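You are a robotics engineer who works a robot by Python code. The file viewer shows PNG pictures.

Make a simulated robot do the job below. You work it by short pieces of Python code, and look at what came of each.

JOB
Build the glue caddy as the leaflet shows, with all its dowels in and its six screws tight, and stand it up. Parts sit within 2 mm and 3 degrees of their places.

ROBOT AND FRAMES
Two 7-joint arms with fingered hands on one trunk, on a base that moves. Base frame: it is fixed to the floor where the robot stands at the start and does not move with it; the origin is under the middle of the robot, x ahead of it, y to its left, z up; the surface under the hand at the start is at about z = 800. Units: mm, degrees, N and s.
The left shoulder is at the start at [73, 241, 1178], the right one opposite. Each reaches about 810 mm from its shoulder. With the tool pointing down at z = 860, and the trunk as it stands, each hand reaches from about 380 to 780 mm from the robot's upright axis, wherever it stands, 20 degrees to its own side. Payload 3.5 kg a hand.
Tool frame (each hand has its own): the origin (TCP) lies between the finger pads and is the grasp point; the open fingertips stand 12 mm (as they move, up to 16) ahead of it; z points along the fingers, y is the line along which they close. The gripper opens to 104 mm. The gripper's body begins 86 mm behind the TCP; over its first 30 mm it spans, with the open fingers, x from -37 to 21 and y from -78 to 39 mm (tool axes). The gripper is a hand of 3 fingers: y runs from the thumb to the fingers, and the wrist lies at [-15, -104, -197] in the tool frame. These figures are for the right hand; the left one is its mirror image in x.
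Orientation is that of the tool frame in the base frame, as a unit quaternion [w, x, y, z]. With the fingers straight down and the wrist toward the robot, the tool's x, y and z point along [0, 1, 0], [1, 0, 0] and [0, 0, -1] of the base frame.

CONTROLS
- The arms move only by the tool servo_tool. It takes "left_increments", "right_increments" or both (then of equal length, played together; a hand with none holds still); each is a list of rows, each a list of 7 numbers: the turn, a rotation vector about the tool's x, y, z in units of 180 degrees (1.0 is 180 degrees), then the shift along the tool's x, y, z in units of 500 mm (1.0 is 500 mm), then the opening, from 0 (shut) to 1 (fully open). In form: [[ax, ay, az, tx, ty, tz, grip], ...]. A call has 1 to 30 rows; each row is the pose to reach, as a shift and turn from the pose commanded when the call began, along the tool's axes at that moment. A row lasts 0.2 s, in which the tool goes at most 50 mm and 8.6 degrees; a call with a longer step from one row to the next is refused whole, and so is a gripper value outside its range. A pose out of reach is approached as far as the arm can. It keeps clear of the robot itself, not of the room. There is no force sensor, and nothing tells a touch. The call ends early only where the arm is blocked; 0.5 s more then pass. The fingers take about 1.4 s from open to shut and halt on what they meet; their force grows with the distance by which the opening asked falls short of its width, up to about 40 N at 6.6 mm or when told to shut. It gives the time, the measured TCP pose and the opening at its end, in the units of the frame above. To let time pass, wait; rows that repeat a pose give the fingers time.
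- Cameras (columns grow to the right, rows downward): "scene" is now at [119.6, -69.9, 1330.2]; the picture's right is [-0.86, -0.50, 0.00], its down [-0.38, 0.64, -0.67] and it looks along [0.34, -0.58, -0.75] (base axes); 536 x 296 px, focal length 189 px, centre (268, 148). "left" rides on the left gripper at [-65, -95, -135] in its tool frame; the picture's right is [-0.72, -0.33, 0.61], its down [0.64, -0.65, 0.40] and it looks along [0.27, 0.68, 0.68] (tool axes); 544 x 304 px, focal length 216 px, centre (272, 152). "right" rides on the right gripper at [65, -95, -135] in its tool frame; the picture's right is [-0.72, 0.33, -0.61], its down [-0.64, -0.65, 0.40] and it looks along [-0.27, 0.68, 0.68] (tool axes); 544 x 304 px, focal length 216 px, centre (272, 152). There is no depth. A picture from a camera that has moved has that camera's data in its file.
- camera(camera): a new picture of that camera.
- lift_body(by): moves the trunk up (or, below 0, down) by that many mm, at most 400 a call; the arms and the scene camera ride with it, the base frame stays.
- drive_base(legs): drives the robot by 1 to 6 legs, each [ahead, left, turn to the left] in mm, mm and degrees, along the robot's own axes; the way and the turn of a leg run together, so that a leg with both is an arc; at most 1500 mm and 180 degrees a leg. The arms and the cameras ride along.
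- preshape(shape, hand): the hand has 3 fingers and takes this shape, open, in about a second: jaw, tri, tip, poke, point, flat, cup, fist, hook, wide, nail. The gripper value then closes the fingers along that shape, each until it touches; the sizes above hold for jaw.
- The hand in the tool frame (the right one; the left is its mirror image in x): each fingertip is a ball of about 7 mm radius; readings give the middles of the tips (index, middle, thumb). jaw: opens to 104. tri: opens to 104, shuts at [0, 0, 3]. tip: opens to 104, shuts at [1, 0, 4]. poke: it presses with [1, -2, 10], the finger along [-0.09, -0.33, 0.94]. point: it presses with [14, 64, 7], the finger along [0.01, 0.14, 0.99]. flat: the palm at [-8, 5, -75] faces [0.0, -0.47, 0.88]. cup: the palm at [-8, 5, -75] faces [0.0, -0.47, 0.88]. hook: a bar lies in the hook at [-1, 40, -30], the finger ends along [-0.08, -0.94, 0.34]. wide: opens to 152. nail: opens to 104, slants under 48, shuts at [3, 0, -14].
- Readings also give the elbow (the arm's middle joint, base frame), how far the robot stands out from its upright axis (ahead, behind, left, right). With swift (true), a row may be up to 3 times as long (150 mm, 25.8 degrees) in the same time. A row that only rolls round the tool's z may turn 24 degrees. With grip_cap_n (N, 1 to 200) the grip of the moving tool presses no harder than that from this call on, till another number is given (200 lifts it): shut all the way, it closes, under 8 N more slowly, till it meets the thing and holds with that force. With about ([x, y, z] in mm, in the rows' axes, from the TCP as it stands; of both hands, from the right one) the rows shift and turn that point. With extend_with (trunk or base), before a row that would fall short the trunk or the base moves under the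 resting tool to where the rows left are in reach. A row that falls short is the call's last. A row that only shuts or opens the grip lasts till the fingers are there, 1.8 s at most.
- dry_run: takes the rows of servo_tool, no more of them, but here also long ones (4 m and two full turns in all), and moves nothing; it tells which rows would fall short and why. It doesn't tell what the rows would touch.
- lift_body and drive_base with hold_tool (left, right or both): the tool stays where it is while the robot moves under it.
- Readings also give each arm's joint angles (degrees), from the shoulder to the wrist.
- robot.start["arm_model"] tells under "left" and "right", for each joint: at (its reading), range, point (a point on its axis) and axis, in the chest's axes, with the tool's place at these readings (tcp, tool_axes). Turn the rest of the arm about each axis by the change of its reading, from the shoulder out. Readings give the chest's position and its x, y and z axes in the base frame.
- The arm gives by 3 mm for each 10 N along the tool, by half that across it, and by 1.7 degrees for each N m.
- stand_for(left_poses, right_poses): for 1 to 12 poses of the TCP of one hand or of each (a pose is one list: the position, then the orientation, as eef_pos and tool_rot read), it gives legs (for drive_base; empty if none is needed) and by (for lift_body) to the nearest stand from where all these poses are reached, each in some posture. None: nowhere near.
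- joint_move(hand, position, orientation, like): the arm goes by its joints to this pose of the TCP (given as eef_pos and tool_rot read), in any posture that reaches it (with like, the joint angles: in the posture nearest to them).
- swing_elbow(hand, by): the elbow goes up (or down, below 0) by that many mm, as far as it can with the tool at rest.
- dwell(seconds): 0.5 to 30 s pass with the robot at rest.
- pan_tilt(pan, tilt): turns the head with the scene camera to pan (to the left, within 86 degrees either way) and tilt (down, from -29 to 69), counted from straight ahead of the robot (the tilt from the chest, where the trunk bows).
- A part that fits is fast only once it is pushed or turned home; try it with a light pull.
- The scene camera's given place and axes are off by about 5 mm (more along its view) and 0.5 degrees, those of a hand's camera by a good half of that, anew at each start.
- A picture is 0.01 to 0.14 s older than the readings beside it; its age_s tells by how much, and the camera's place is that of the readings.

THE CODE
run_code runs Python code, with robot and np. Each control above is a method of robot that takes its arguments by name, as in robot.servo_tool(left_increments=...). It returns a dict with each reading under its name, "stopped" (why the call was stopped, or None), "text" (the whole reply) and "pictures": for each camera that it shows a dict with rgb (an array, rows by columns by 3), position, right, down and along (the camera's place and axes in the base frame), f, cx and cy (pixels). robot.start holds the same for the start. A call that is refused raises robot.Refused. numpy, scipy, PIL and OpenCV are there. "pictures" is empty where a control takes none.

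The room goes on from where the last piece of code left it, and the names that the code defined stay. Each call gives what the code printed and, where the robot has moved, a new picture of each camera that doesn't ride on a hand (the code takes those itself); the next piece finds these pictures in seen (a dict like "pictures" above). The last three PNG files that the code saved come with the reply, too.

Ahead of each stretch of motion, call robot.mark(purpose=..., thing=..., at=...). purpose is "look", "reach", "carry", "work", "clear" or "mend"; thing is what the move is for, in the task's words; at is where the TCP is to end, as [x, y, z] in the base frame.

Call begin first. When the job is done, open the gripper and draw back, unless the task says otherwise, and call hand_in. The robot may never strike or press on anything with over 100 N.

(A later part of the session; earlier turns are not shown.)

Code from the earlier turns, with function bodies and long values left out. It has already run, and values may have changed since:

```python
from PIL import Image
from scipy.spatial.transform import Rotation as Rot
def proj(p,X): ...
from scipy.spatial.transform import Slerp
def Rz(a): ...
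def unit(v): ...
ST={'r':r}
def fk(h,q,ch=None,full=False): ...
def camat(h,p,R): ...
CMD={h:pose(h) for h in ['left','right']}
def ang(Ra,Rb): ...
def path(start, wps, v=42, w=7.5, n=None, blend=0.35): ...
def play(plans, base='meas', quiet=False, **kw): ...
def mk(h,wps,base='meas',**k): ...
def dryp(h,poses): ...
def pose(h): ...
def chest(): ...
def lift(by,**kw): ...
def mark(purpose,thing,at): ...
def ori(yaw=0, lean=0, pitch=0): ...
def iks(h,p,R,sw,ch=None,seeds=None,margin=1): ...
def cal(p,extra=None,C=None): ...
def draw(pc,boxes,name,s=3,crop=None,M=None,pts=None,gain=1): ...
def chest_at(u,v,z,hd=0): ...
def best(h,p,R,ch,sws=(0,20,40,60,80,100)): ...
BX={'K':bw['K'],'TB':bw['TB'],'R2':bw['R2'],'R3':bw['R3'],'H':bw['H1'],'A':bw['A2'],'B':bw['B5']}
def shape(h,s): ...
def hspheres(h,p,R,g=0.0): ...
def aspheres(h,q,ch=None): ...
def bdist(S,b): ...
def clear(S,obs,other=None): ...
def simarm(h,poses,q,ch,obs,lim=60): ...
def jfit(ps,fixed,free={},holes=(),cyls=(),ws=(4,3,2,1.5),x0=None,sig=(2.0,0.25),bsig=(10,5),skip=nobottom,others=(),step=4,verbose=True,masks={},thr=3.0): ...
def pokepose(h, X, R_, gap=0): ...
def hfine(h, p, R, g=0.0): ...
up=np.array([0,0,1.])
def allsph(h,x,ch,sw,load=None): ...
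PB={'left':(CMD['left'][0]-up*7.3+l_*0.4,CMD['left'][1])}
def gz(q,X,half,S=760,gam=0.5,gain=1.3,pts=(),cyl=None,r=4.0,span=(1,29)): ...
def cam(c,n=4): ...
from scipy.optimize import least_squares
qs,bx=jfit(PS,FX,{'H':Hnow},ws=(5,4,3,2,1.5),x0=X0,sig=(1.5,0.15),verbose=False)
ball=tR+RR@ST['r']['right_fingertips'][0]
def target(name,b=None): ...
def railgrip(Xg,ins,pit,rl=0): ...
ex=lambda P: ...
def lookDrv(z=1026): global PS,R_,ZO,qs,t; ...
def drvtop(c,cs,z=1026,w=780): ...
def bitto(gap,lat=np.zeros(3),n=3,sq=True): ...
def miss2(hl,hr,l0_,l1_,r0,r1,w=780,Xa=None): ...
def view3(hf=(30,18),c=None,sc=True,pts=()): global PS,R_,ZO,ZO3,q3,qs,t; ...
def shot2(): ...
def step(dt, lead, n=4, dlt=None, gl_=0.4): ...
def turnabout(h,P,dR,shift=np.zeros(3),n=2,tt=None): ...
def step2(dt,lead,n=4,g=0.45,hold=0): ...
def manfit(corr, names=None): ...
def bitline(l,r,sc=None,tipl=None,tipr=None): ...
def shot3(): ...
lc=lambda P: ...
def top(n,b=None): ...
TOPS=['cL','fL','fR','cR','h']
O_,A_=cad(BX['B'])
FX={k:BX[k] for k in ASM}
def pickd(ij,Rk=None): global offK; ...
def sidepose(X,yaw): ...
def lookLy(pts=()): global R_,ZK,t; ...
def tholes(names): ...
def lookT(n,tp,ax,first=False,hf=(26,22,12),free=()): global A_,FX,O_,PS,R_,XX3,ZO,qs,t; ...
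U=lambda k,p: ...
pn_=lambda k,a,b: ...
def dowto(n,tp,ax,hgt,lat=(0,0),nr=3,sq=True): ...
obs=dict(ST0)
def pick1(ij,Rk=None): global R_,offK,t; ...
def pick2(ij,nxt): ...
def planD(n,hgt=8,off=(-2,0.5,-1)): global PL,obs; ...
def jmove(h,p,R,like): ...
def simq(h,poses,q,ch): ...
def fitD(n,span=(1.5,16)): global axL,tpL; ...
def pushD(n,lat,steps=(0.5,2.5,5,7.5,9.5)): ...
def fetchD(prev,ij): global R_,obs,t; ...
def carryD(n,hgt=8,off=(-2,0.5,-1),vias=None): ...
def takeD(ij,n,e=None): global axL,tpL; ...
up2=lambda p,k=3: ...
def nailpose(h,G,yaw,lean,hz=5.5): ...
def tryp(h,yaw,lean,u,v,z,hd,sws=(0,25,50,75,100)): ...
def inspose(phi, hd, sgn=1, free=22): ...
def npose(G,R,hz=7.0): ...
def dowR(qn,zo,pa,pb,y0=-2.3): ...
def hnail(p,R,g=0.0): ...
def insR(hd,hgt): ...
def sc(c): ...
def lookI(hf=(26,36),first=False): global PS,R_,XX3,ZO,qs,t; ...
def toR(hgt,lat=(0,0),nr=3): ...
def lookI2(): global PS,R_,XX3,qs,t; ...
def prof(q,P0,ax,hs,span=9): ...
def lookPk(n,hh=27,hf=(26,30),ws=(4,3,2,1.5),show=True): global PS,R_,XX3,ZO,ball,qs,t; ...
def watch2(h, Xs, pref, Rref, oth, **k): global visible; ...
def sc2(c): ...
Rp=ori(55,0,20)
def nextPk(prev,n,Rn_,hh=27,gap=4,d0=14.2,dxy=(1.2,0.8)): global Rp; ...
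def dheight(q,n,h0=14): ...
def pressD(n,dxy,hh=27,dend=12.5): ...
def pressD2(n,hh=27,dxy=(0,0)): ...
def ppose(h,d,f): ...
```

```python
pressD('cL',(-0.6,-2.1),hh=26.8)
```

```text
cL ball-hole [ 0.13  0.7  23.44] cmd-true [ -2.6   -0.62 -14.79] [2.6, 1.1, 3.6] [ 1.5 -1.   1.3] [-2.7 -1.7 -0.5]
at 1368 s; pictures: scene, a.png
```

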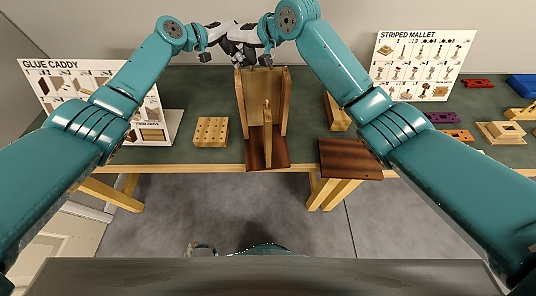

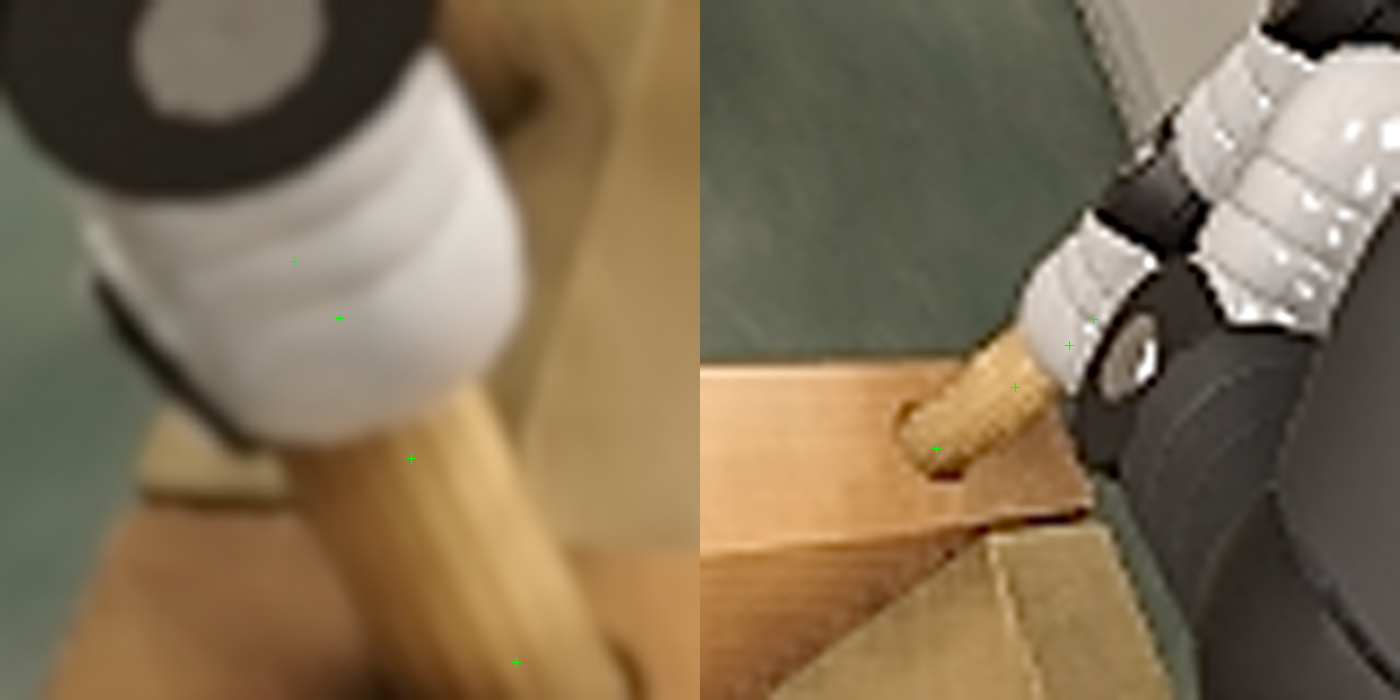

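```python
pressD2('cL',hh=26.0,dxy=(0,0))
Xs=[top('h')+up*12,top('h')+up*42,top('cL')+up*10,top('fL')+up*10,top('cR')+up*10,O_+A_@[80,0,250],O_+A_@[80,190,280]]
tgA=target('A') if 0 else None
obsP=dict(obs); obsP['P']=(O_+A_@[0,105,290],BX['B'][1],(200,250,80))
oth=hfine('right',pokepose('right',top('h')+up*12,Rp,0),Rp)
def sc3(c):
    uv=proj(c,np.array(Xs)); return 1.0*abs(c['position'][2]-1095)+1.0*max(0,30-uv[:,1].min())
_o=obs; obs=obsP
WL=watch2('left',Xs,np.array([560,-200,1020.]),ori(-60,0,20),oth,N=7000,sw=45,score=sc3,g=0.2,wt=1.5,wp=0.3,sp=60,sr=20,minc=25); obs=_o
for p,R in WL[:3]:
    simarm('left',mk('left',[(p,R,0.2)],'cmd'),np.array(ST['r']['left_joint angles']),chest(),obs,lim=40); print(proj(camat('left',p,R),np.array(Xs)).round().tolist())
```

```text
cL ball-hole [-0.01 -0.35 19.12] cmd-true [ -2.67  -1.61 -22.14] [1.6, 0.3, 2.8] [ 1.2 -0.8  0.6] [-1.9 -2.6  0.7]
323 tcp [ 505. -228. 1017.] z [-0.02 -0.72 -0.7 ] y [ 0.72 -0.5   0.49] cam [ 396. -115. 1097.] dist 248 turn 36
324 tcp [ 510. -231. 1013.] z [-0.14 -0.72 -0.68] y [ 0.67 -0.57  0.47] cam [ 419. -104. 1095.] dist 250 turn 37
324 tcp [ 499. -236. 1009.] z [-0.11 -0.73 -0.68] y [ 0.74 -0.52  0.43] cam [ 402. -118. 1096.] dist 243 turn 39
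325 tcp [ 512. -231. 1014.] z [-0.14 -0.7  -0.7 ] y [ 0.69 -0.58  0.44] cam [ 420. -109. 1102.] dist 246 turn 36
 n 6 err 0.0 jm 41 [ 40.  33. -27.  72. 109. -57. -39.] sw 45 elbow [ 168.   10. 1089.] {'F': (34, 1), 'R2': (19, 1), 'dcL': (36, 1)}
[[449.0, 68.0], [449.0, 32.0], [277.0, 105.0], [287.0, 100.0], [325.0, 88.0], [260.0, 118.0], [520.0, 30.0]]
 n 6 err 0.0 jm 40 [ 47.  28. -28.  57. 111. -68. -46.] sw 42 elbow [ 199.  -13. 1103.] {'F': (35, 1), 'R2': (20, 1), 'dcL': (38, 1)}
[[434.0, 73.0], [436.0, 40.0], [272.0, 103.0], [279.0, 99.0], [312.0, 90.0], [253.0, 116.0], [511.0, 38.0]]
 n 6 err 0.0 jm 41 [ 42.  31. -29.  68. 109. -60. -37.] sw 45 elbow [ 176.    3. 1090.] {'F': (31, 1), 'R2': (16, 1), 'dcL': (34, 1)}
[[440.0, 72.0], [444.0, 36.0], [268.0, 97.0], [278.0, 93.0], [317.0, 84.0], [249.0, 109.0], [515.0, 39.0]]
at 1369 s; pictures: scene, a.png
```

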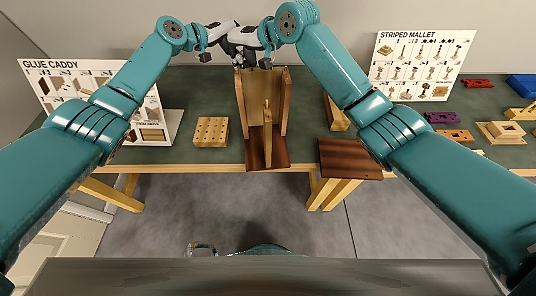

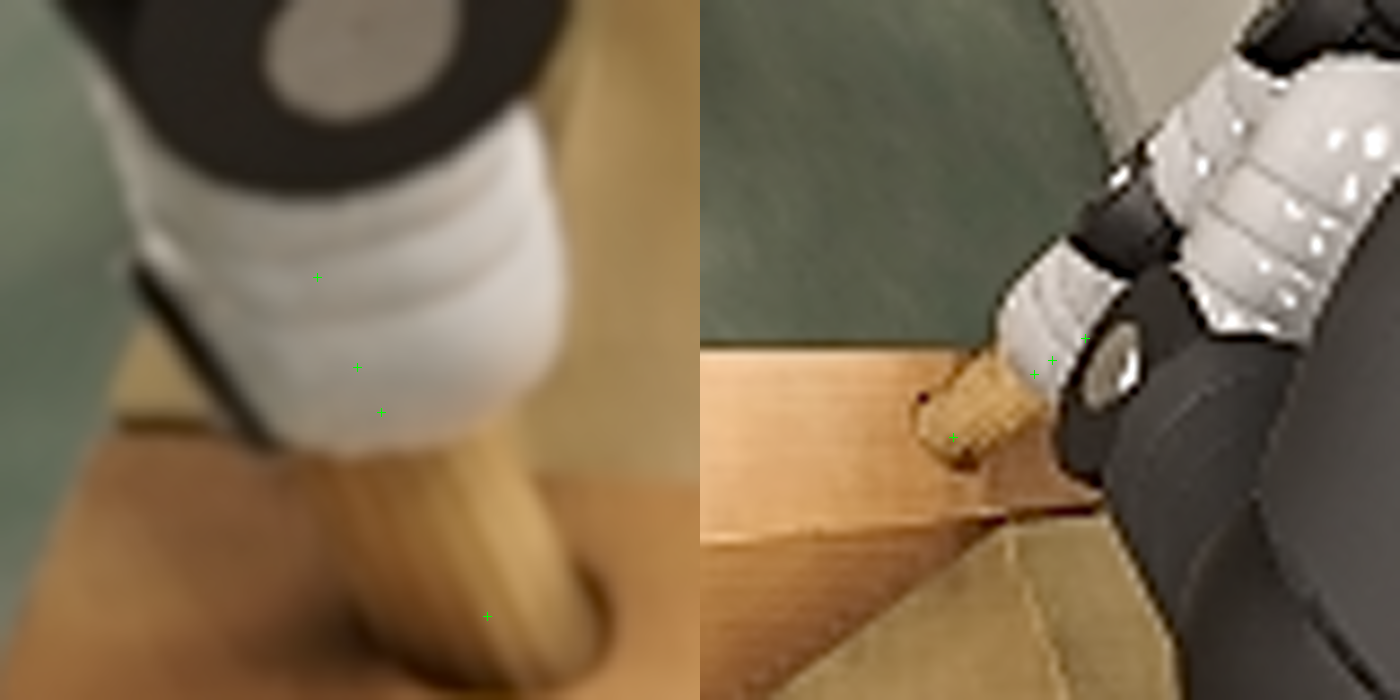

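```python
pW3,RW3=WL[0]; pl,Rl=CMD['left']
pN=pokepose('right',top('h')+up*27,Rp,4)+[-1.8,0.3,-1.5]; d0=11.6
PR=[ppose('right',d0,40),ppose('right',d0,12),ppose('right',d0-8,0),ppose('right',-5,0)]
PR+=path(PR[-1],[((PR[-1][0]+pN)/2+up*12,Rp,0),(pN+up*5,Rp,0),(pN,Rp,0)],n=8)
PL=[(pl,Rl,0.2)]*2+path((pl,Rl,0.2),[(np.array([615,-235,1055.]),Slerp([0,1],Rot.from_matrix([Rl,RW3]))(0.35).as_matrix(),0.2),(pW3,RW3,0.2)],n=len(PR)-2)
obs['dcL']=(top('cL')+up*7.5,np.eye(3),(9,9,15))
for n in ('cR','fR','fL'): obs['d'+n]=(top(n)+up*7.5,np.eye(3),(9,9,15))
simarm('left',PL,np.array(ST['r']['left_joint angles']),chest(),obs,lim=40); simarm('right',PR[3:],np.array(ST['r']['right_joint angles']),chest(),obs,lim=30)
cl=[round(min(clear(hfine('left',*x),obs).values())) for x in PL]; print(cl)
co=[round(clear(hfine('left',*x),{},hfine('right',*y))['other']) for x,y in zip(PL,PR)]; print(co); assert min(cl)>20 and min(co)>15
mark('reach','dowel',pN)
r=play({'right':PR,'left':PL},'cmd'); print('short' in r['text'])
lookPk('h',hf=(34,40))
Image.fromarray(np.vstack([draw(q,FX,None,2,gain=1.1,pts=[top(n)+up*14.5 for n in TOPS]) for q in qs[:2]])).save('b.png')
```

```text
n 12 err 0.0 jm 38 [ 40.  33. -27.  72. 108. -57. -39.] sw 45 elbow [ 168.   10. 1088.] {'R2': (38, 2)}
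 n 9 err 0.0 jm 22 [ 48.  19. -38. 117.  48. -78.   6.] sw 37 elbow [ 209. -702. 1089.] {'dcL': (28, 0), 'dh': (16, 6)}
[45, 45, 45, 48, 53, 54, 44, 33, 30, 34, 37, 39]
[23, 23, 36, 47, 70, 100, 121, 134, 146, 158, 170, 169]
right p [ 409.08 -381.82 1107.6 ] z [ 0.17  0.25 -0.95] y [0.55 0.78 0.3 ] open 0.0 cmd-meas [-0.76  0.72 -0.05] 0.11 q [52.1, 23.4, -43.2, 116.9, 50.7, -73.1, 10.3]
left p [ 503.38 -228.54 1017.5 ] z [-0.02 -0.72 -0.69] y [ 0.72 -0.49  0.49] open 19.7 cmd-meas [ 1.73  0.71 -0.93] 0.16 q [39.0, 32.4, -25.3, 73.4, 107.4, -56.9, -38.4]
t 1371.7 stopped None
False
h ball-hole [ 3.2   0.76 37.51] cmd-true [-4.2   0.34 -0.74] [1.6, 0.3, 2.8] [3.4 1.  0.2] [-0.5 -2.3  0.6]
at 1372 s; pictures: scene, a.png, b.png
```

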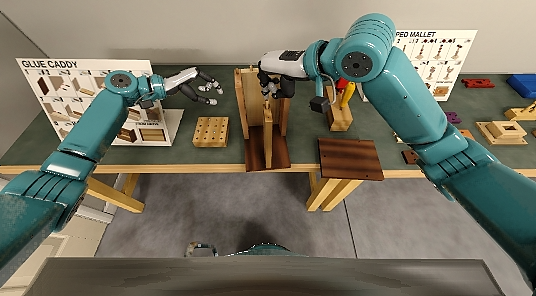

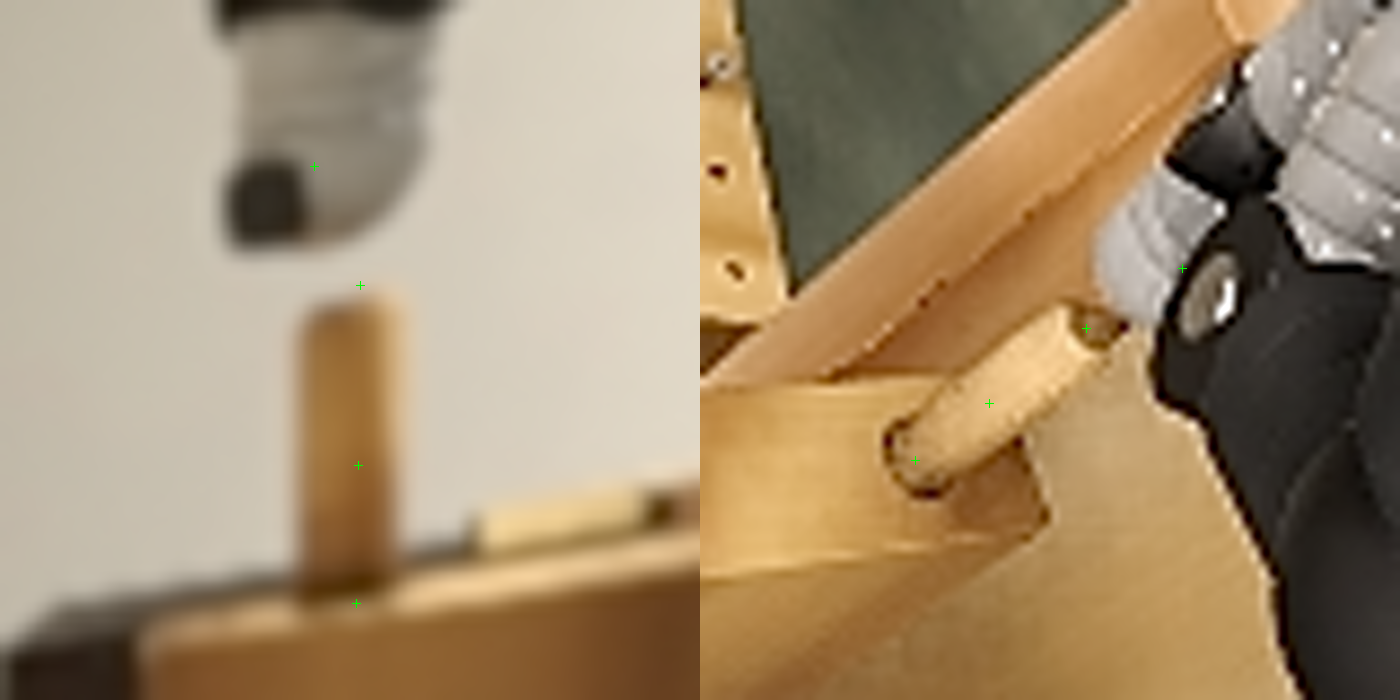

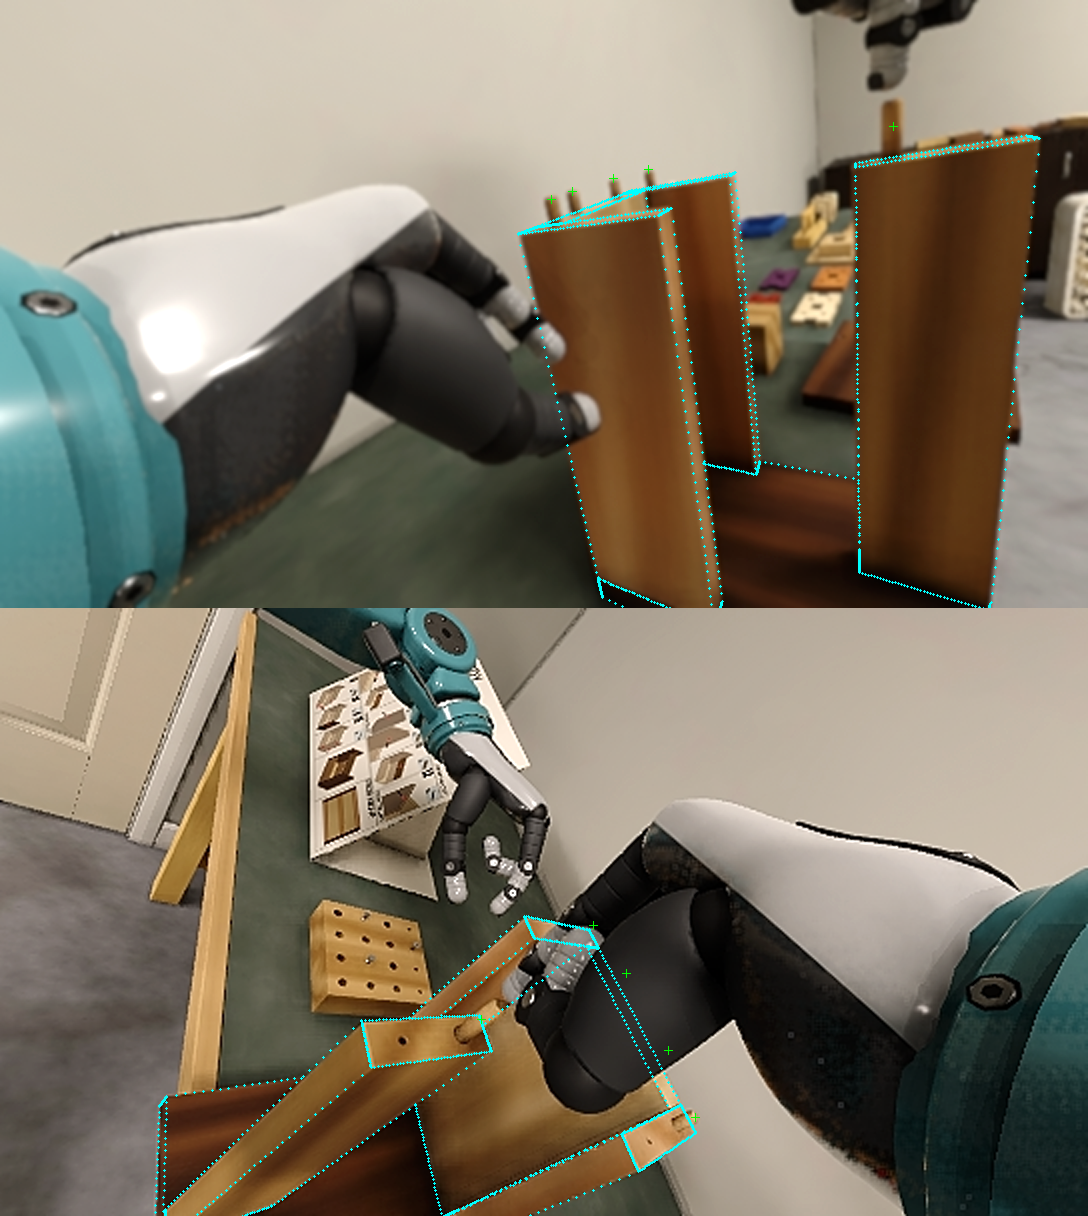

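```python
pressD('h',(-2.0,-1.2),hh=26.6)
```

```text
h ball-hole [-0.68 -0.13 23.5 ] cmd-true [ -2.9    0.08 -13.88] [2.1, 1.5, 3.1] [ 2.7 -0.1  0.4] [-0.8 -3.8  0.8]
at 1373 s; pictures: scene, a.png
```

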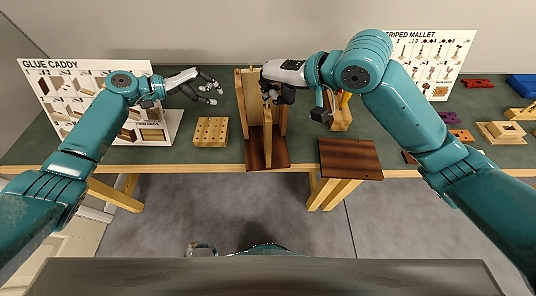

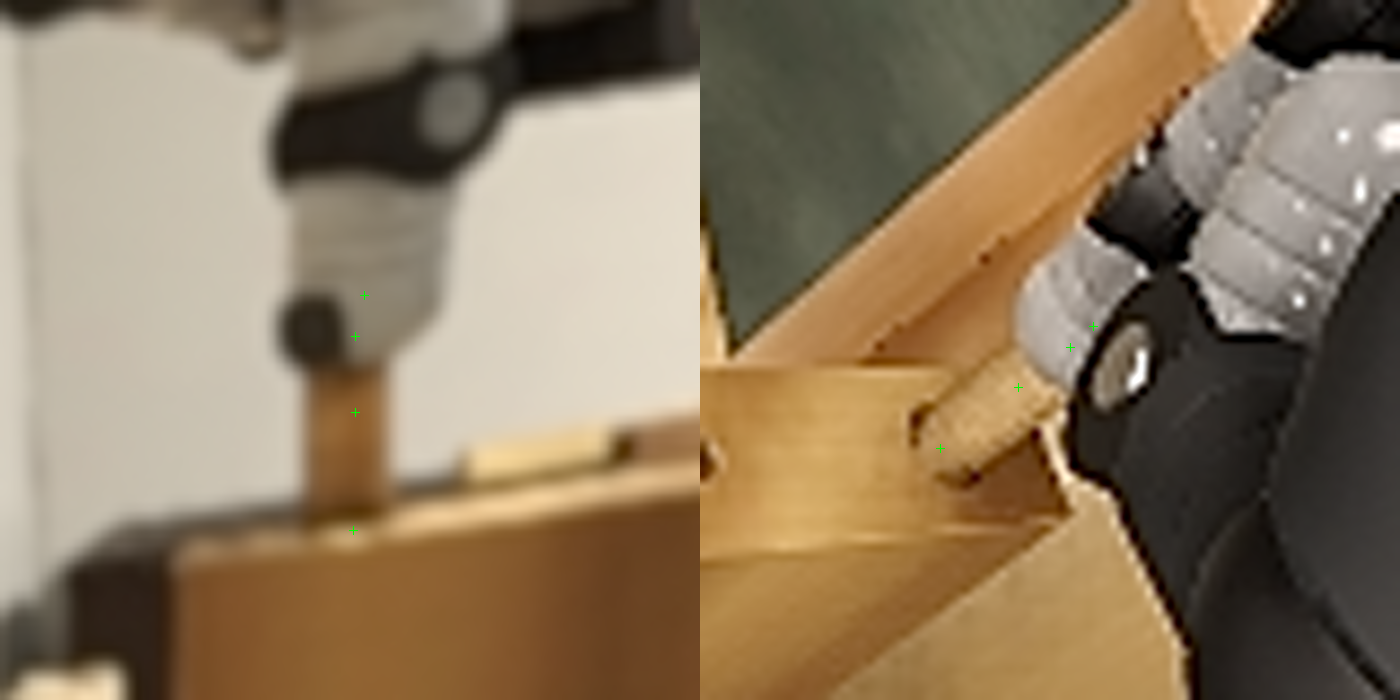

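```python
pressD2('h',hh=25.2,dxy=(0.7,0.4))
```

```text
h ball-hole [-0.52  0.02 17.7 ] cmd-true [ -3.2   -0.37 -19.48] [2.4, 1.1, 3.3] [ 2.9 -0.7  1.3] [-0.8 -3.5  0.8]
at 1375 s; pictures: scene, a.png
```

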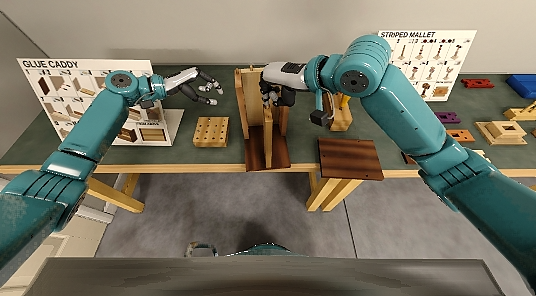

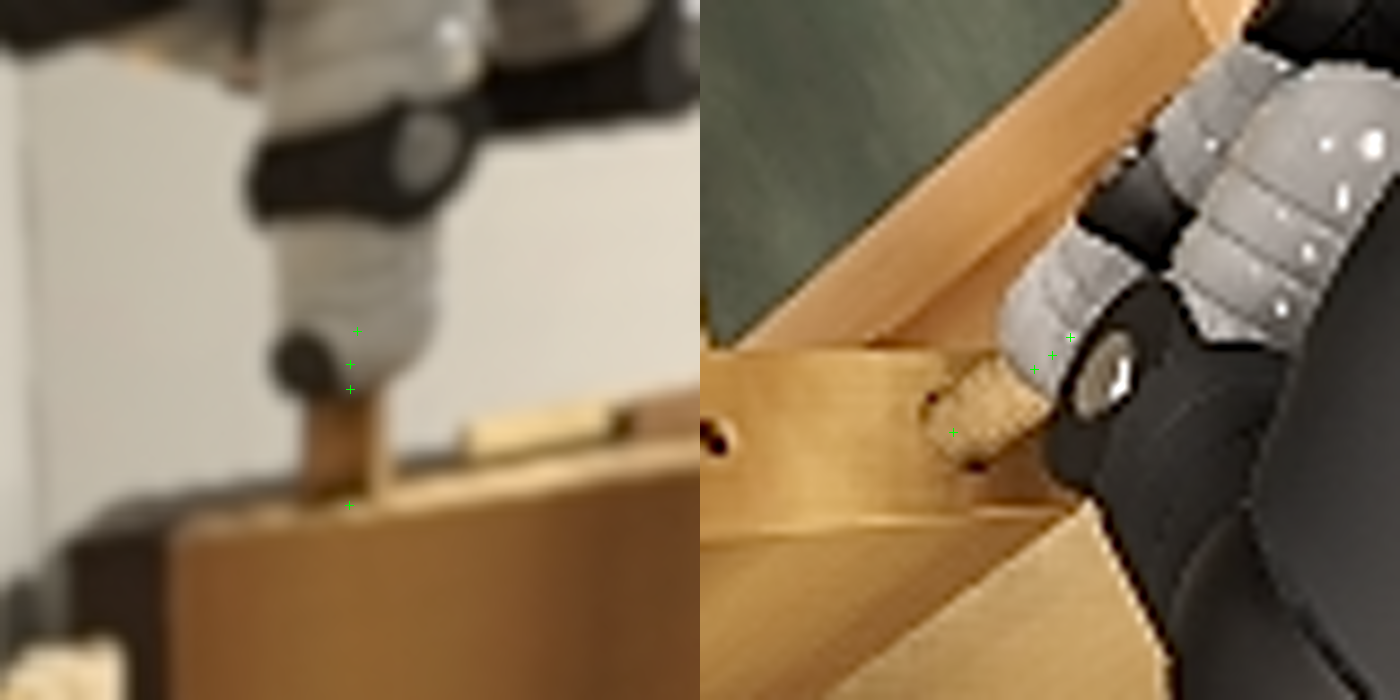

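```python
d0=12.5; mark('clear','dowel',PB['right'][0]+up*8)
r=play({'right':[ppose('right',d0,40),ppose('right',d0,12),ppose('right',d0-8,0),ppose('right',-4,0)]},'cmd',quiet=True)
lookPk('h',hh=14.5,hf=(24,26))
pl_=cam('left',30); ql=cal(pl_,XX3[0])
Image.fromarray(gz(ql,(top('cL')+top('cR'))/2+up*7,36,S=1000,gam=0.9,gain=1.0,pts=[top(n)+up*h_ for n in TOPS[:4] for h_ in (0,12,15)])[0]).save('b.png')
```

```text
h ball-hole [-0.41 -1.48 37.51] cmd-true [-2.54  1.56 -1.43] [2.0, -0.4, 3.2] [ 1.8 -0.3  0.9] [-1.1 -1.8  1.6]
at 1376 s; pictures: scene, a.png, b.png
```

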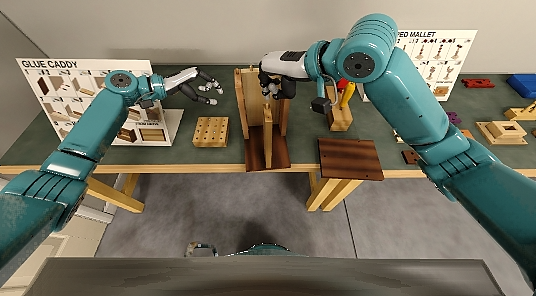

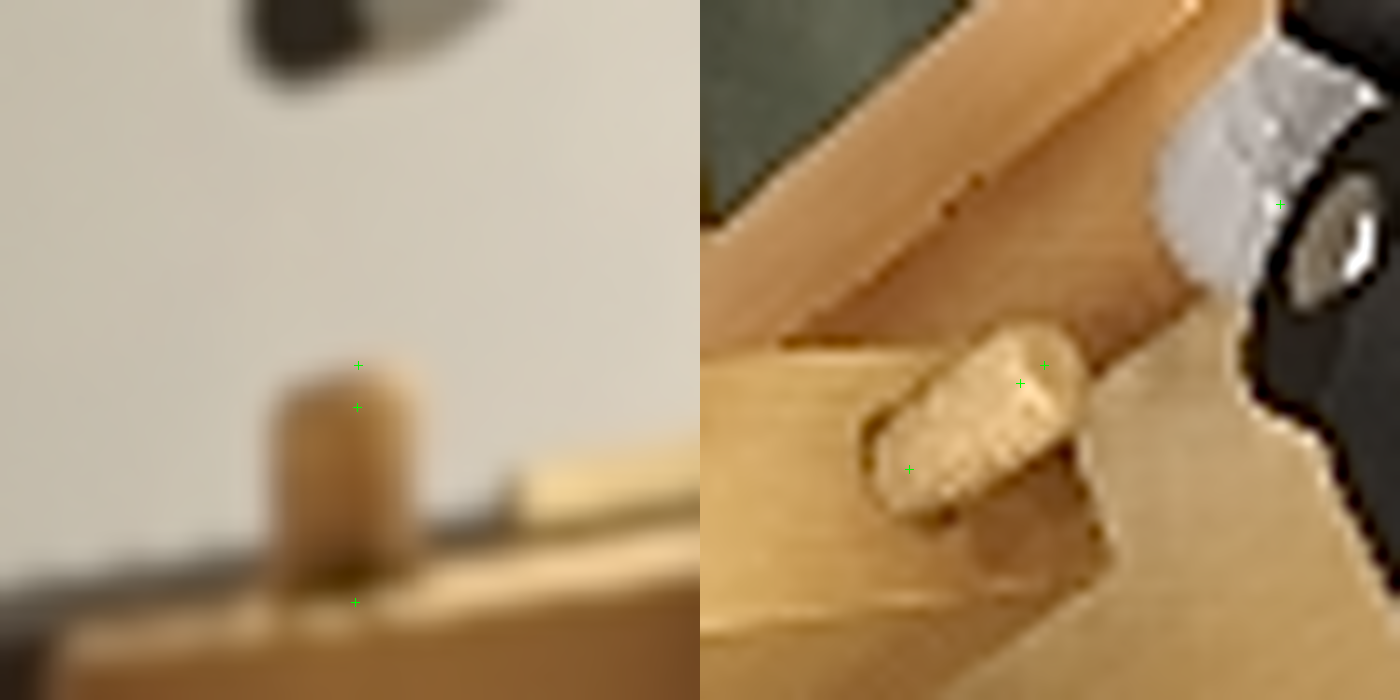

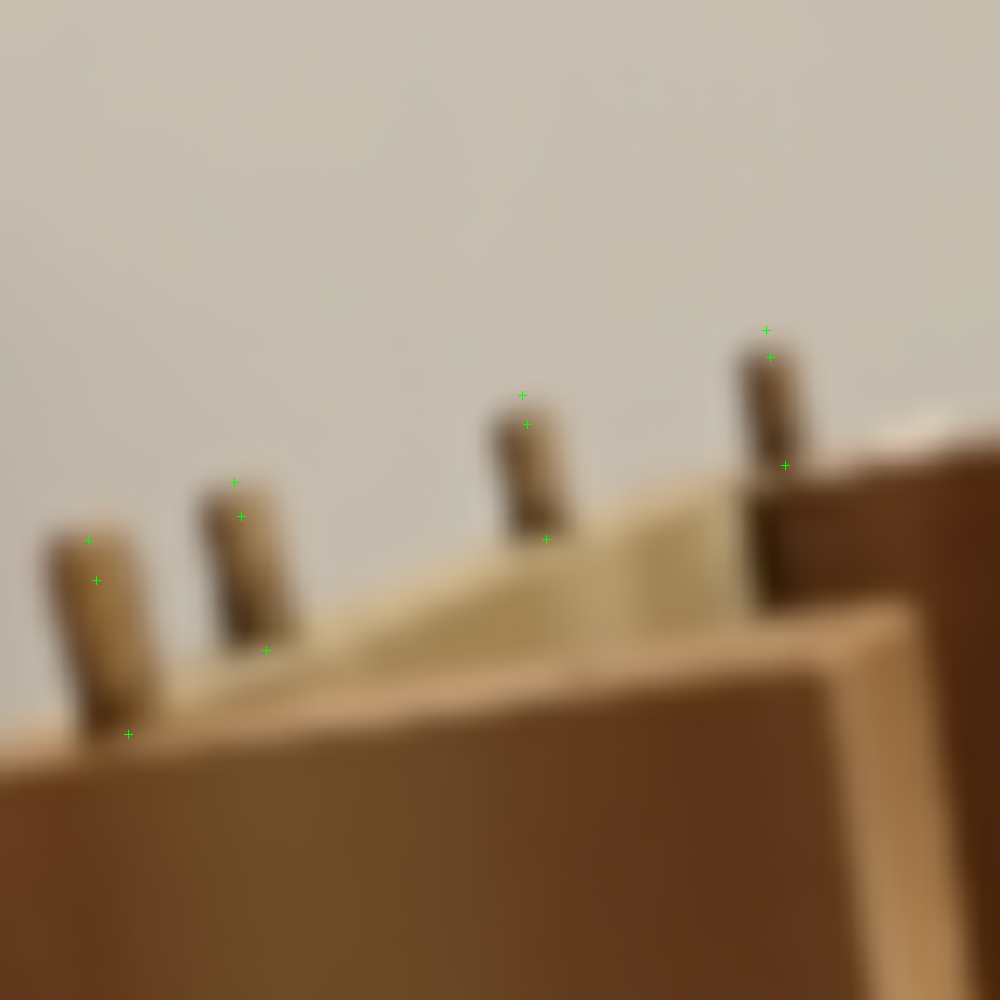

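```python
obs['dh']=(top('h')+up*7.5,np.eye(3),(9,9,15))
print(BX['A'],BX['B'])
ps_=cam('scene',10); qs_=cal(ps_,XX3[2])
draw(qs_,{'A':BX['A']},'a.png',9,(300,120,400,200),gain=1.2);
print(robot.start['arm_model'].keys(), ST['r']['right_joint angles'])
```

```text
(array([ 407.6, -680.2,  809.2]), array([[ 1.  ,  0.05,  0.  ],
       [-0.05,  1.  , -0.  ],
       [-0.  ,  0.  ,  1.  ]]), (160, 210, 18)) (array([ 468.32, -374.05,  809.2 ]), array([[ 0.11,  0.99,  0.  ],
       [-0.99,  0.11, -0.  ],
       [-0.  ,  0.  ,  1.  ]]), (160, 210, 18))
dict_keys(['left', 'right']) [52.0, 23.8, -43.1, 117.5, 51.0, -73.3, 10.5]
at 1376 s; pictures: a.png
```

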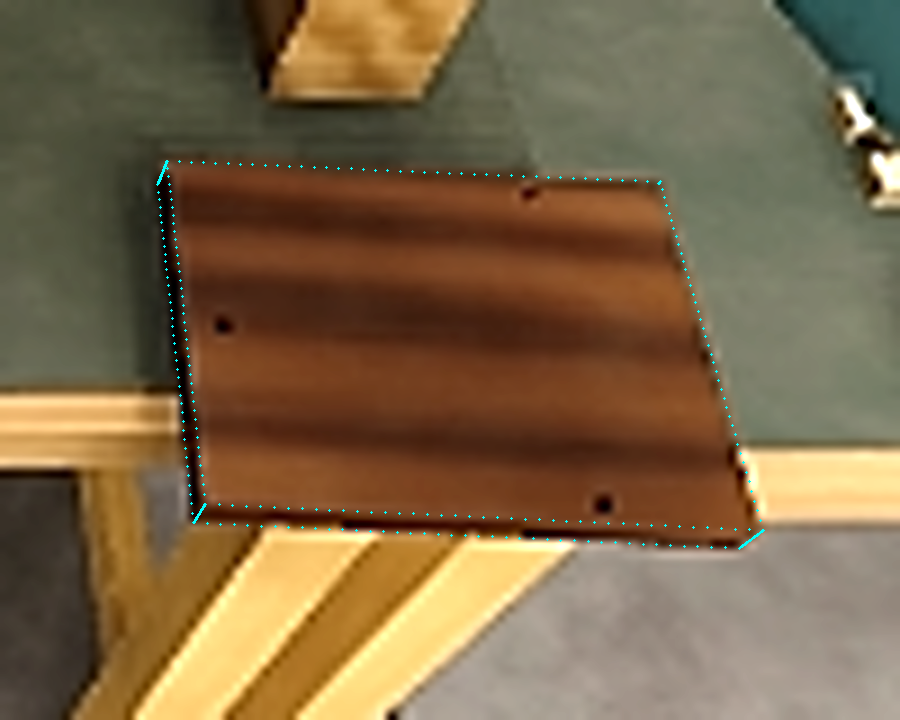

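```python
hdB=np.degrees(np.arctan2(-A_[1,1],-A_[0,1])); print(hdB)
def tgtA(gap=0): return (O_+A_@[0,105,259+gap],Rz(hdB+90),(160,210,18))
def gripA(b,dl=0,pit=96,inn=26,yy=5): return b[0]+b[1]@[-80+inn,yy,0],b[1]@ori(dl,0,pit)
ob3={k:v for k,v in obs.items() if k!='A'}
for zc in (1150,1190,1230):
  ch=chest_at(-52.4,-380.2,zc,0)
  for dl in (-20,0,15):
    o=[]
    for b in (BX['A'],tgtA(15)):
        p,R=gripA(b,dl); bs=best('right',p,R,ch,sws=(10,35,60,85)); S,d=allsph('right',(p,R,0.2),ch,bs[0][1] if bs else 30); c=clear(S[3:],ob3); k=min(c,key=c.get)
        o.append((round(d),k,round(c[k]),[(x[0],x[1],x[2].astype(int).tolist()) for x in bs[:2]]))
    print(zc,dl); print('   ',o[0]); print('   ',o[1])
```

```text
6.033199521655578
1150 -20
    (484, 'table', 18, [(30, 10, [-9, 7, -10, 79, 27, 80, -28]), (25, 35, [-3, 21, -32, 79, -132, -90, 139])])
    (446, 'R3', 22, [(53, 60, [52, 36, -53, 91, 20, 50, 48]), (53, 85, [73, 42, -84, 91, 47, 60, 29])])
1150 0
    (485, 'table', 19, [(37, 35, [-11, 14, -7, 79, 18, 77, -6]), (30, 60, [-6, 28, -28, 79, 39, 85, -21])])
    (506, 'R3', 16, [(44, 60, [62, 28, -56, 71, 10, 71, 71]), (41, 35, [51, 18, -31, 71, -15, 72, 87])])
1150 15
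    (495, 'table', 19, [(34, 35, [-9, 11, 6, 75, -2, 78, 19]), (34, 60, [-8, 25, -14, 75, 20, 81, 4])])
    (550, 'yellow', 5, [(25, 60, [69, 18, -59, 50, 8, 90, 84]), (24, 35, [62, 11, -34, 50, -14, 91, 95])])
1190 -20
    (527, 'table', 18, [(27, 10, [-3, 5, -11, 62, 27, 88, -24]), (19, 35, [2, 17, -34, 62, -132, -96, 146])])
    (476, 'R3', 22, [(55, 60, [49, 32, -54, 82, 17, 57, 48]), (49, 85, [67, 38, -84, 82, 44, 66, 32])])
1190 0
    (528, 'table', 19, [(30, 35, [-4, 13, -10, 61, 19, 85, -5]), (24, 10, [-4, 1, 12, 61, -4, 84, 8])])
    (534, 'R3', 16, [(35, 35, [51, 15, -33, 58, -15, 80, 83]), (35, 60, [60, 23, -58, 58, 9, 80, 70])])
1190 15
    (537, 'table', 19, [(28, 35, [-2, 12, 2, 57, -1, 87, 17]), (25, 60, [0, 23, -21, 57, 21, 90, 5])])
    (577, 'yellow', 5, [(11, 60, [70, 9, -61, 27, 7, 104, 83]), (10, 35, [65, 5, -36, 27, -15, 105, 89])])
1230 -20
    (569, 'table', 18, [(15, 10, [7, 3, -12, 36, 27, 100, -18]), (10, 10, [7, 3, -12, 36, -153, -100, 162])])
    (504, 'R3', 22, [(50, 60, [48, 28, -56, 71, 15, 65, 48]), (43, 85, [63, 33, -85, 71, 41, 72, 34])])
1230 0
    (569, 'table', 19, [(18, 10, [6, 3, 10, 36, -3, 97, 7]), (17, 35, [7, 10, -14, 36, 19, 98, -1])])
    (561, 'R3', 16, [(25, 35, [52, 11, -34, 43, -15, 90, 78]), (25, 60, [59, 17, -59, 43, 8, 90, 69])])
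1230 15
    (578, 'table', 19, [(11, 35, [12, 11, -2, 26, 0, 104, 16]), (10, 10, [13, 6, 22, 26, -23, 105, 21])])
    (602, 'yellow', 5, [])
at 1376 s; pictures: none, as the robot has not moved
```

```python
zc=1170; chL=chest_at(-52.4,-380.2,zc,0); DL=-10
pG,RG=gripA(BX['A'],DL); pre=pG-RG[:,2]*62; pre[2]=pG[2]
R1=ori(25,0,30); p1=np.array([385,-560,1150.])
PR=mk('right',[(CMD['right'][0]+[-3,-25,25],CMD['right'][1],0),(p1,R1,0)],'cmd'); q1=simarm('right',PR,np.array(ST['r']['right_joint angles']),chest(),obs)
p1b=p1-up*(chest()[0][2]-zc); q1b=simarm('right',[(p1b,R1,1)],q1,chL,obs)
for sw in (20,35,50):
  qg=[q for q in iks('right',pre,RG,sw,chL,seeds=[[-4,13,-10,61,19,85,-5]])][0]; print(sw,qg.round())
  Pj=[fk('right',q1b+(qg-q1b)*f,chL)[:2]+(0.6,) for f in np.linspace(0,1,21)[1:]]
  print(np.round([x[0] for x in Pj[1::3]]).tolist()); simarm('right',Pj,q1b,chL,obs); print(simq('right',Pj,q1b,chL))
```

```text
 n 7 err 7.1 jm 1 [ 26.  43. -11. 143.  41. -74.  25.] sw 44 elbow [ 101. -824. 1086.] {'H': (55, 0), 'dh': (47, 0)}
 n 1 err 27.3 jm 1 [ 28.  32.   1. 143.  49. -85.  13.] sw 29 elbow [ 134. -779.  933.] {}
20 [-17.   9.  -9.  77.  21.  85. -17.]
[[444.0, -555.0, 1031.0], [495.0, -564.0, 1014.0], [521.0, -593.0, 977.0], [515.0, -626.0, 928.0], [472.0, -652.0, 877.0], [396.0, -664.0, 835.0], [294.0, -659.0, 809.0]]
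 n 20 err 0.0 jm 4 [-16.  11. -13.  77.  25.  87. -20.] sw 25 elbow [ -79. -674.  887.] {'table': (-18, 16), 'TB': (47, 10), 'A': (-29, 15)}
(array([-16.11,  11.49, -13.43,  76.97,  24.62,  86.62, -19.78]), 4, np.float64(0.0), 11)
35 [-14.  17. -22.  77.  33.  90. -26.]
[[440.0, -548.0, 1029.0], [487.0, -545.0, 1009.0], [513.0, -562.0, 973.0], [509.0, -591.0, 925.0], [470.0, -621.0, 876.0], [396.0, -645.0, 834.0], [294.0, -659.0, 809.0]]
 n 20 err 0.0 jm 4 [-15.  16. -19.  77.  30.  89. -24.] sw 32 elbow [ -73. -693.  888.] {'table': (-18, 16), 'A': (-30, 15)}
(array([-14.86,  15.61, -19.47,  76.97,  30.27,  88.75, -23.89]), 4, np.float64(0.0), 13)
50 [-10.  25. -36.  77.  44.  96. -33.]
[[436.0, -540.0, 1028.0], [478.0, -524.0, 1008.0], [503.0, -532.0, 974.0], [502.0, -557.0, 927.0], [466.0, -591.0, 877.0], [395.0, -627.0, 835.0], [294.0, -659.0, 809.0]]
 n 20 err 0.0 jm 4 [-13.  20. -26.  77.  36.  91. -28.] sw 39 elbow [ -63. -710.  890.] {'table': (-17, 16), 'A': (-30, 15)}
(array([-13.1 ,  19.63, -25.83,  76.97,  35.83,  91.31, -27.82]), 4, np.float64(0.0), 15)
at 1376 s; pictures: none, as the robot has not moved
```

```python
ch0=chest(); q0=np.array(ST['r']['right_joint angles']); dz=ch0[0][2]-zc
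preH=pre+up*(dz+4); print(pre,preH)
def jpath(h,qs_,ch,g0,g1,v=42,w=7.5):
    from scipy.interpolate import PchipInterpolator
    Q=np.array(qs_); s=np.r_[0,np.cumsum(np.linalg.norm(np.diff(Q,axis=0),axis=1))]; F=PchipInterpolator(s,Q); ss=np.linspace(0,s[-1],200); P_=[fk(h,F(x),ch)[:2] for x in ss]
    c=np.r_[0,np.cumsum([max(np.linalg.norm(a[0]-b[0])/v,ang(a[1],b[1])/w) for a,b in zip(P_[:-1],P_[1:])])]; n=int(np.ceil(c[-1]))
    return [fk(h,F(np.interp(c[-1]*k/n,c,ss)),ch)[:2]+(g0+(g1-g0)*k/n,) for k in range(1,n+1)]
qg=iks('right',preH,RG,32,ch0,seeds=[[-14,17,-22,77,33,90,-26]])[0]; print(qg.round())
for pv,Rv in (((430,-560,1080),ori(10,0,45)),((400,-600,1050),ori(5,0,40))):
  for qv in iks('right',np.array(pv,float),Rv,38,ch0,seeds=[[20,25,-35,100,30,10,-10],[20,25,-35,100,30,-10,-10]]):
    print(qv.round())
Pj=jpath('right',[q0,qg],ch0,0,0); print(len(Pj),np.round([x[0] for x in Pj[::2]]).tolist()); simarm('right',Pj,q0,ch0,obs); print(simq('right',Pj,q0,ch0))
print([round(min(clear(hfine('right',*x),obs).values())) for x in Pj])
```

```text
[ 293.82 -658.71  809.2 ] [ 293.82 -658.71  929.2 ]
[-15.  17. -22.  76.  33.  87. -26.]
[  7.  33. -22. 137. -10. -51.  40.]
[ -4.  34. -15. 140. -10. -52.  39.]
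17 [[422.0, -371.0, 1105.0], [455.0, -361.0, 1098.0], [486.0, -374.0, 1084.0], [505.0, -410.0, 1061.0], [504.0, -461.0, 1029.0], [479.0, -520.0, 995.0], [430.0, -577.0, 963.0], [366.0, -623.0, 942.0], [294.0, -659.0, 929.0]]
 n 17 err 0.0 jm 29 [-16.  14. -18.  76.  29.  85. -23.] sw 27 elbow [ -85. -686.  999.] {'R3': (2, 7), 'H': (20, 2), 'dh': (11, 1)}
(array([-16.24,  13.94, -17.85,  75.51,  29.08,  85.37, -22.93]), 29, np.float64(0.0), 10)
[11, 14, 21, 26, 31, 26, 8, -15, -6, 23, 56, 64, 66, 72, 77, 79, 92]
at 1376 s; pictures: none, as the robot has not moved
```

```python
from scipy.interpolate import PchipInterpolator
def jplan(h,qa,qb,ch,obs,want=40,nv=1,g=0.3,load=None,init=None,wq=0.25,skipend=0.0,other=None):
    fs=(np.arange(nv)+1)/(nv+1); Q0=np.array(init) if init is not None else np.array([qa+(qb-qa)*f for f in fs]); ob=list(obs.values())
    def sph(q):
        p,R=fk(h,q,ch)[:2]; o=[hspheres(h,p,R,g),aspheres(h,q,ch)[:6]]
        if load is not None: o.append(np.c_[p+load[:,:3]@R.T,load[:,3]])
        S=np.vstack(o); D=[bdist(S,b).min() for b in ob]
        if other is not None: D.append(clear(S,{},other)['other'])
        return p,np.array(D)
    pa,Da=sph(qa); pb,Db=sph(qb)
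    def f(x):
        Q=np.vstack([qa,Q0+x.reshape(-1,7),qb]); s=np.r_[0,np.cumsum(np.linalg.norm(np.diff(Q,axis=0),axis=1))]; F=PchipInterpolator(s,Q); o=[]
        for u_ in np.linspace(0,s[-1],18)[1:-1]:
            p,D=sph(F(u_)); lim=np.minimum(want,np.minimum(Da+0.3*np.linalg.norm(p-pa),Db+0.3*np.linalg.norm(p-pb))); o.append(np.maximum(lim-D,0))
        return np.r_[np.concatenate(o),x*wq]
    s=least_squares(f,np.zeros(Q0.size),max_nfev=20,jac=lambda x:(lambda f0:np.array([(f(x+np.eye(len(x))[k]*0.3)-f0)/0.3 for k in range(len(x))]).T)(f(x)))
    print('viol',s.fun[:-Q0.size].max().round(1),(Q0+s.x.reshape(-1,7)).round()); return [qa,*(Q0+s.x.reshape(-1,7)),qb]
Q=jplan('right',q0,qg,ch0,obs,want=45,nv=1,init=[q0+(qg-q0)*0.4+[0,12,8,0,0,0,0]])
Pj=jpath('right',Q,ch0,0,0); print(len(Pj),np.round([x[0] for x in Pj[::2]]).tolist()); simarm('right',Pj,q0,ch0,obs); print(simq('right',Pj,q0,ch0))
print([round(min(clear(hfine('right',*x),obs).values())) for x in Pj]); print(CMD['right'][0],fk('right',q0,ch0)[0],ang(CMD['right'][1],fk('right',q0,ch0)[1]))
```

```text
viol 0.0 [[ 27.  31. -25. 102.  45.  -8.  -3.]]
17 [[433.0, -391.0, 1117.0], [483.0, -420.0, 1134.0], [525.0, -465.0, 1144.0], [551.0, -518.0, 1133.0], [545.0, -568.0, 1090.0], [504.0, -611.0, 1038.0], [443.0, -639.0, 992.0], [371.0, -654.0, 955.0], [294.0, -659.0, 929.0]]
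 n 17 err 0.0 jm 28 [-16.  14. -18.  76.  29.  85. -23.] sw 27 elbow [ -85. -686.  999.] {'A': (57, 13), 'R3': (59, 3), 'H': (47, 0), 'dh': (36, 0)}
(array([-16.26,  13.88, -17.77,  75.51,  29.  ,  85.34, -22.87]), 28, np.float64(0.0), 13)
[27, 53, 56, 58, 60, 68, 79, 92, 105, 83, 71, 68, 61, 57, 69, 82, 92]
[ 407.02 -381.9  1107.44] [ 407.1  -383.79 1108.51] 0.07864221525564567
at 1376 s; pictures: none, as the robot has not moved
```

```python
print(dryp('right',Pj))
mark('reach','second end panel',pG)
r=play({'right':Pj},'cmd',grip_cap_n=200); print('short' in r['text'])
shape('right','jaw')
```

```text
every row is in reach
right fingertips at the last pose, as now bent (base frame): [[35.0, -720.0, 929.0], [-12.0, -701.0, 921.0], [2.0, -692.0, 921.0]]
None
right p [ 297.1  -660.19  928.  ] z [ 0.97 -0.22  0.1 ] y [-0.1   0.02  0.99] open 0.0 cmd-meas [-3.28  1.48  1.2 ] 0.25 q [-15.8, 14.7, -18.8, 75.5, 30.3, 85.4, -23.4]
t 1380.5 stopped None
False
jaw 95.9 [[5.1, 52.9, 4.2], [-10.5, 56.1, 3.3], [-0.1, -56.9, 1.9]]
at 1381 s; pictures: scene
```

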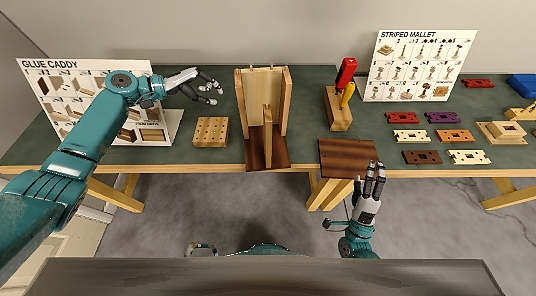

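```python
lift(zc-chest()[0][2],hold_tool='left')
print(pose('right')[0],pose('left')[0],ST['r']['right_joint angles'],ST['r']['left_joint angles'])
PS=[cam('left',6),cam('right',8),cam('scene',8)]
qs,bx=jfit(PS,FX,{'A':BX['A']},holes=[],ws=(5,3,2,1.5),x0=XX3,sig=(2,0.15),bsig={'A':[3,3,0.1,0.05,0.05,1]},verbose=True)
t,R_=qs[1]['tcp']; print(bx['A'][0],t,CMD['right'][0]-t)
Image.fromarray(np.vstack([draw(q,{**FX,'A':bx['A']},None,2,gain=1.2) for q in qs[:2]])).save('a.png')
```

```text
chest [   5.01 -381.55 1170.3 ] pitch 9.1 [-263.0, 491.0] stopped None
[ 294.69 -657.92  814.  ] [ 503.32 -229.21 1017.9 ] [-18.0, 6.7, -6.8, 79.0, 17.9, 83.4, -15.1] [48.7, 43.2, -26.0, 93.7, 105.5, -54.9, -15.4]
left [-1.61 -2.41  1.97 -0.21 -0.02  0.  ] [(318, 0.21), 0, 0]
right [-0.73  0.64 -1.24 -0.12  0.13  0.06] [(116, 0.16), 0, 0]
scene [ 0.91 -2.49 -0.34 -0.12 -0.13 -0.04] [(301, 0.21), 0, 0]
A sd [0.38 0.45 0.1  0.05 0.05 0.16]
[ 408.24 -679.42  809.2 ] [ 296.29 -658.12  813.01] [-1.6   0.2   0.99]
at 1384 s; pictures: scene, a.png
```

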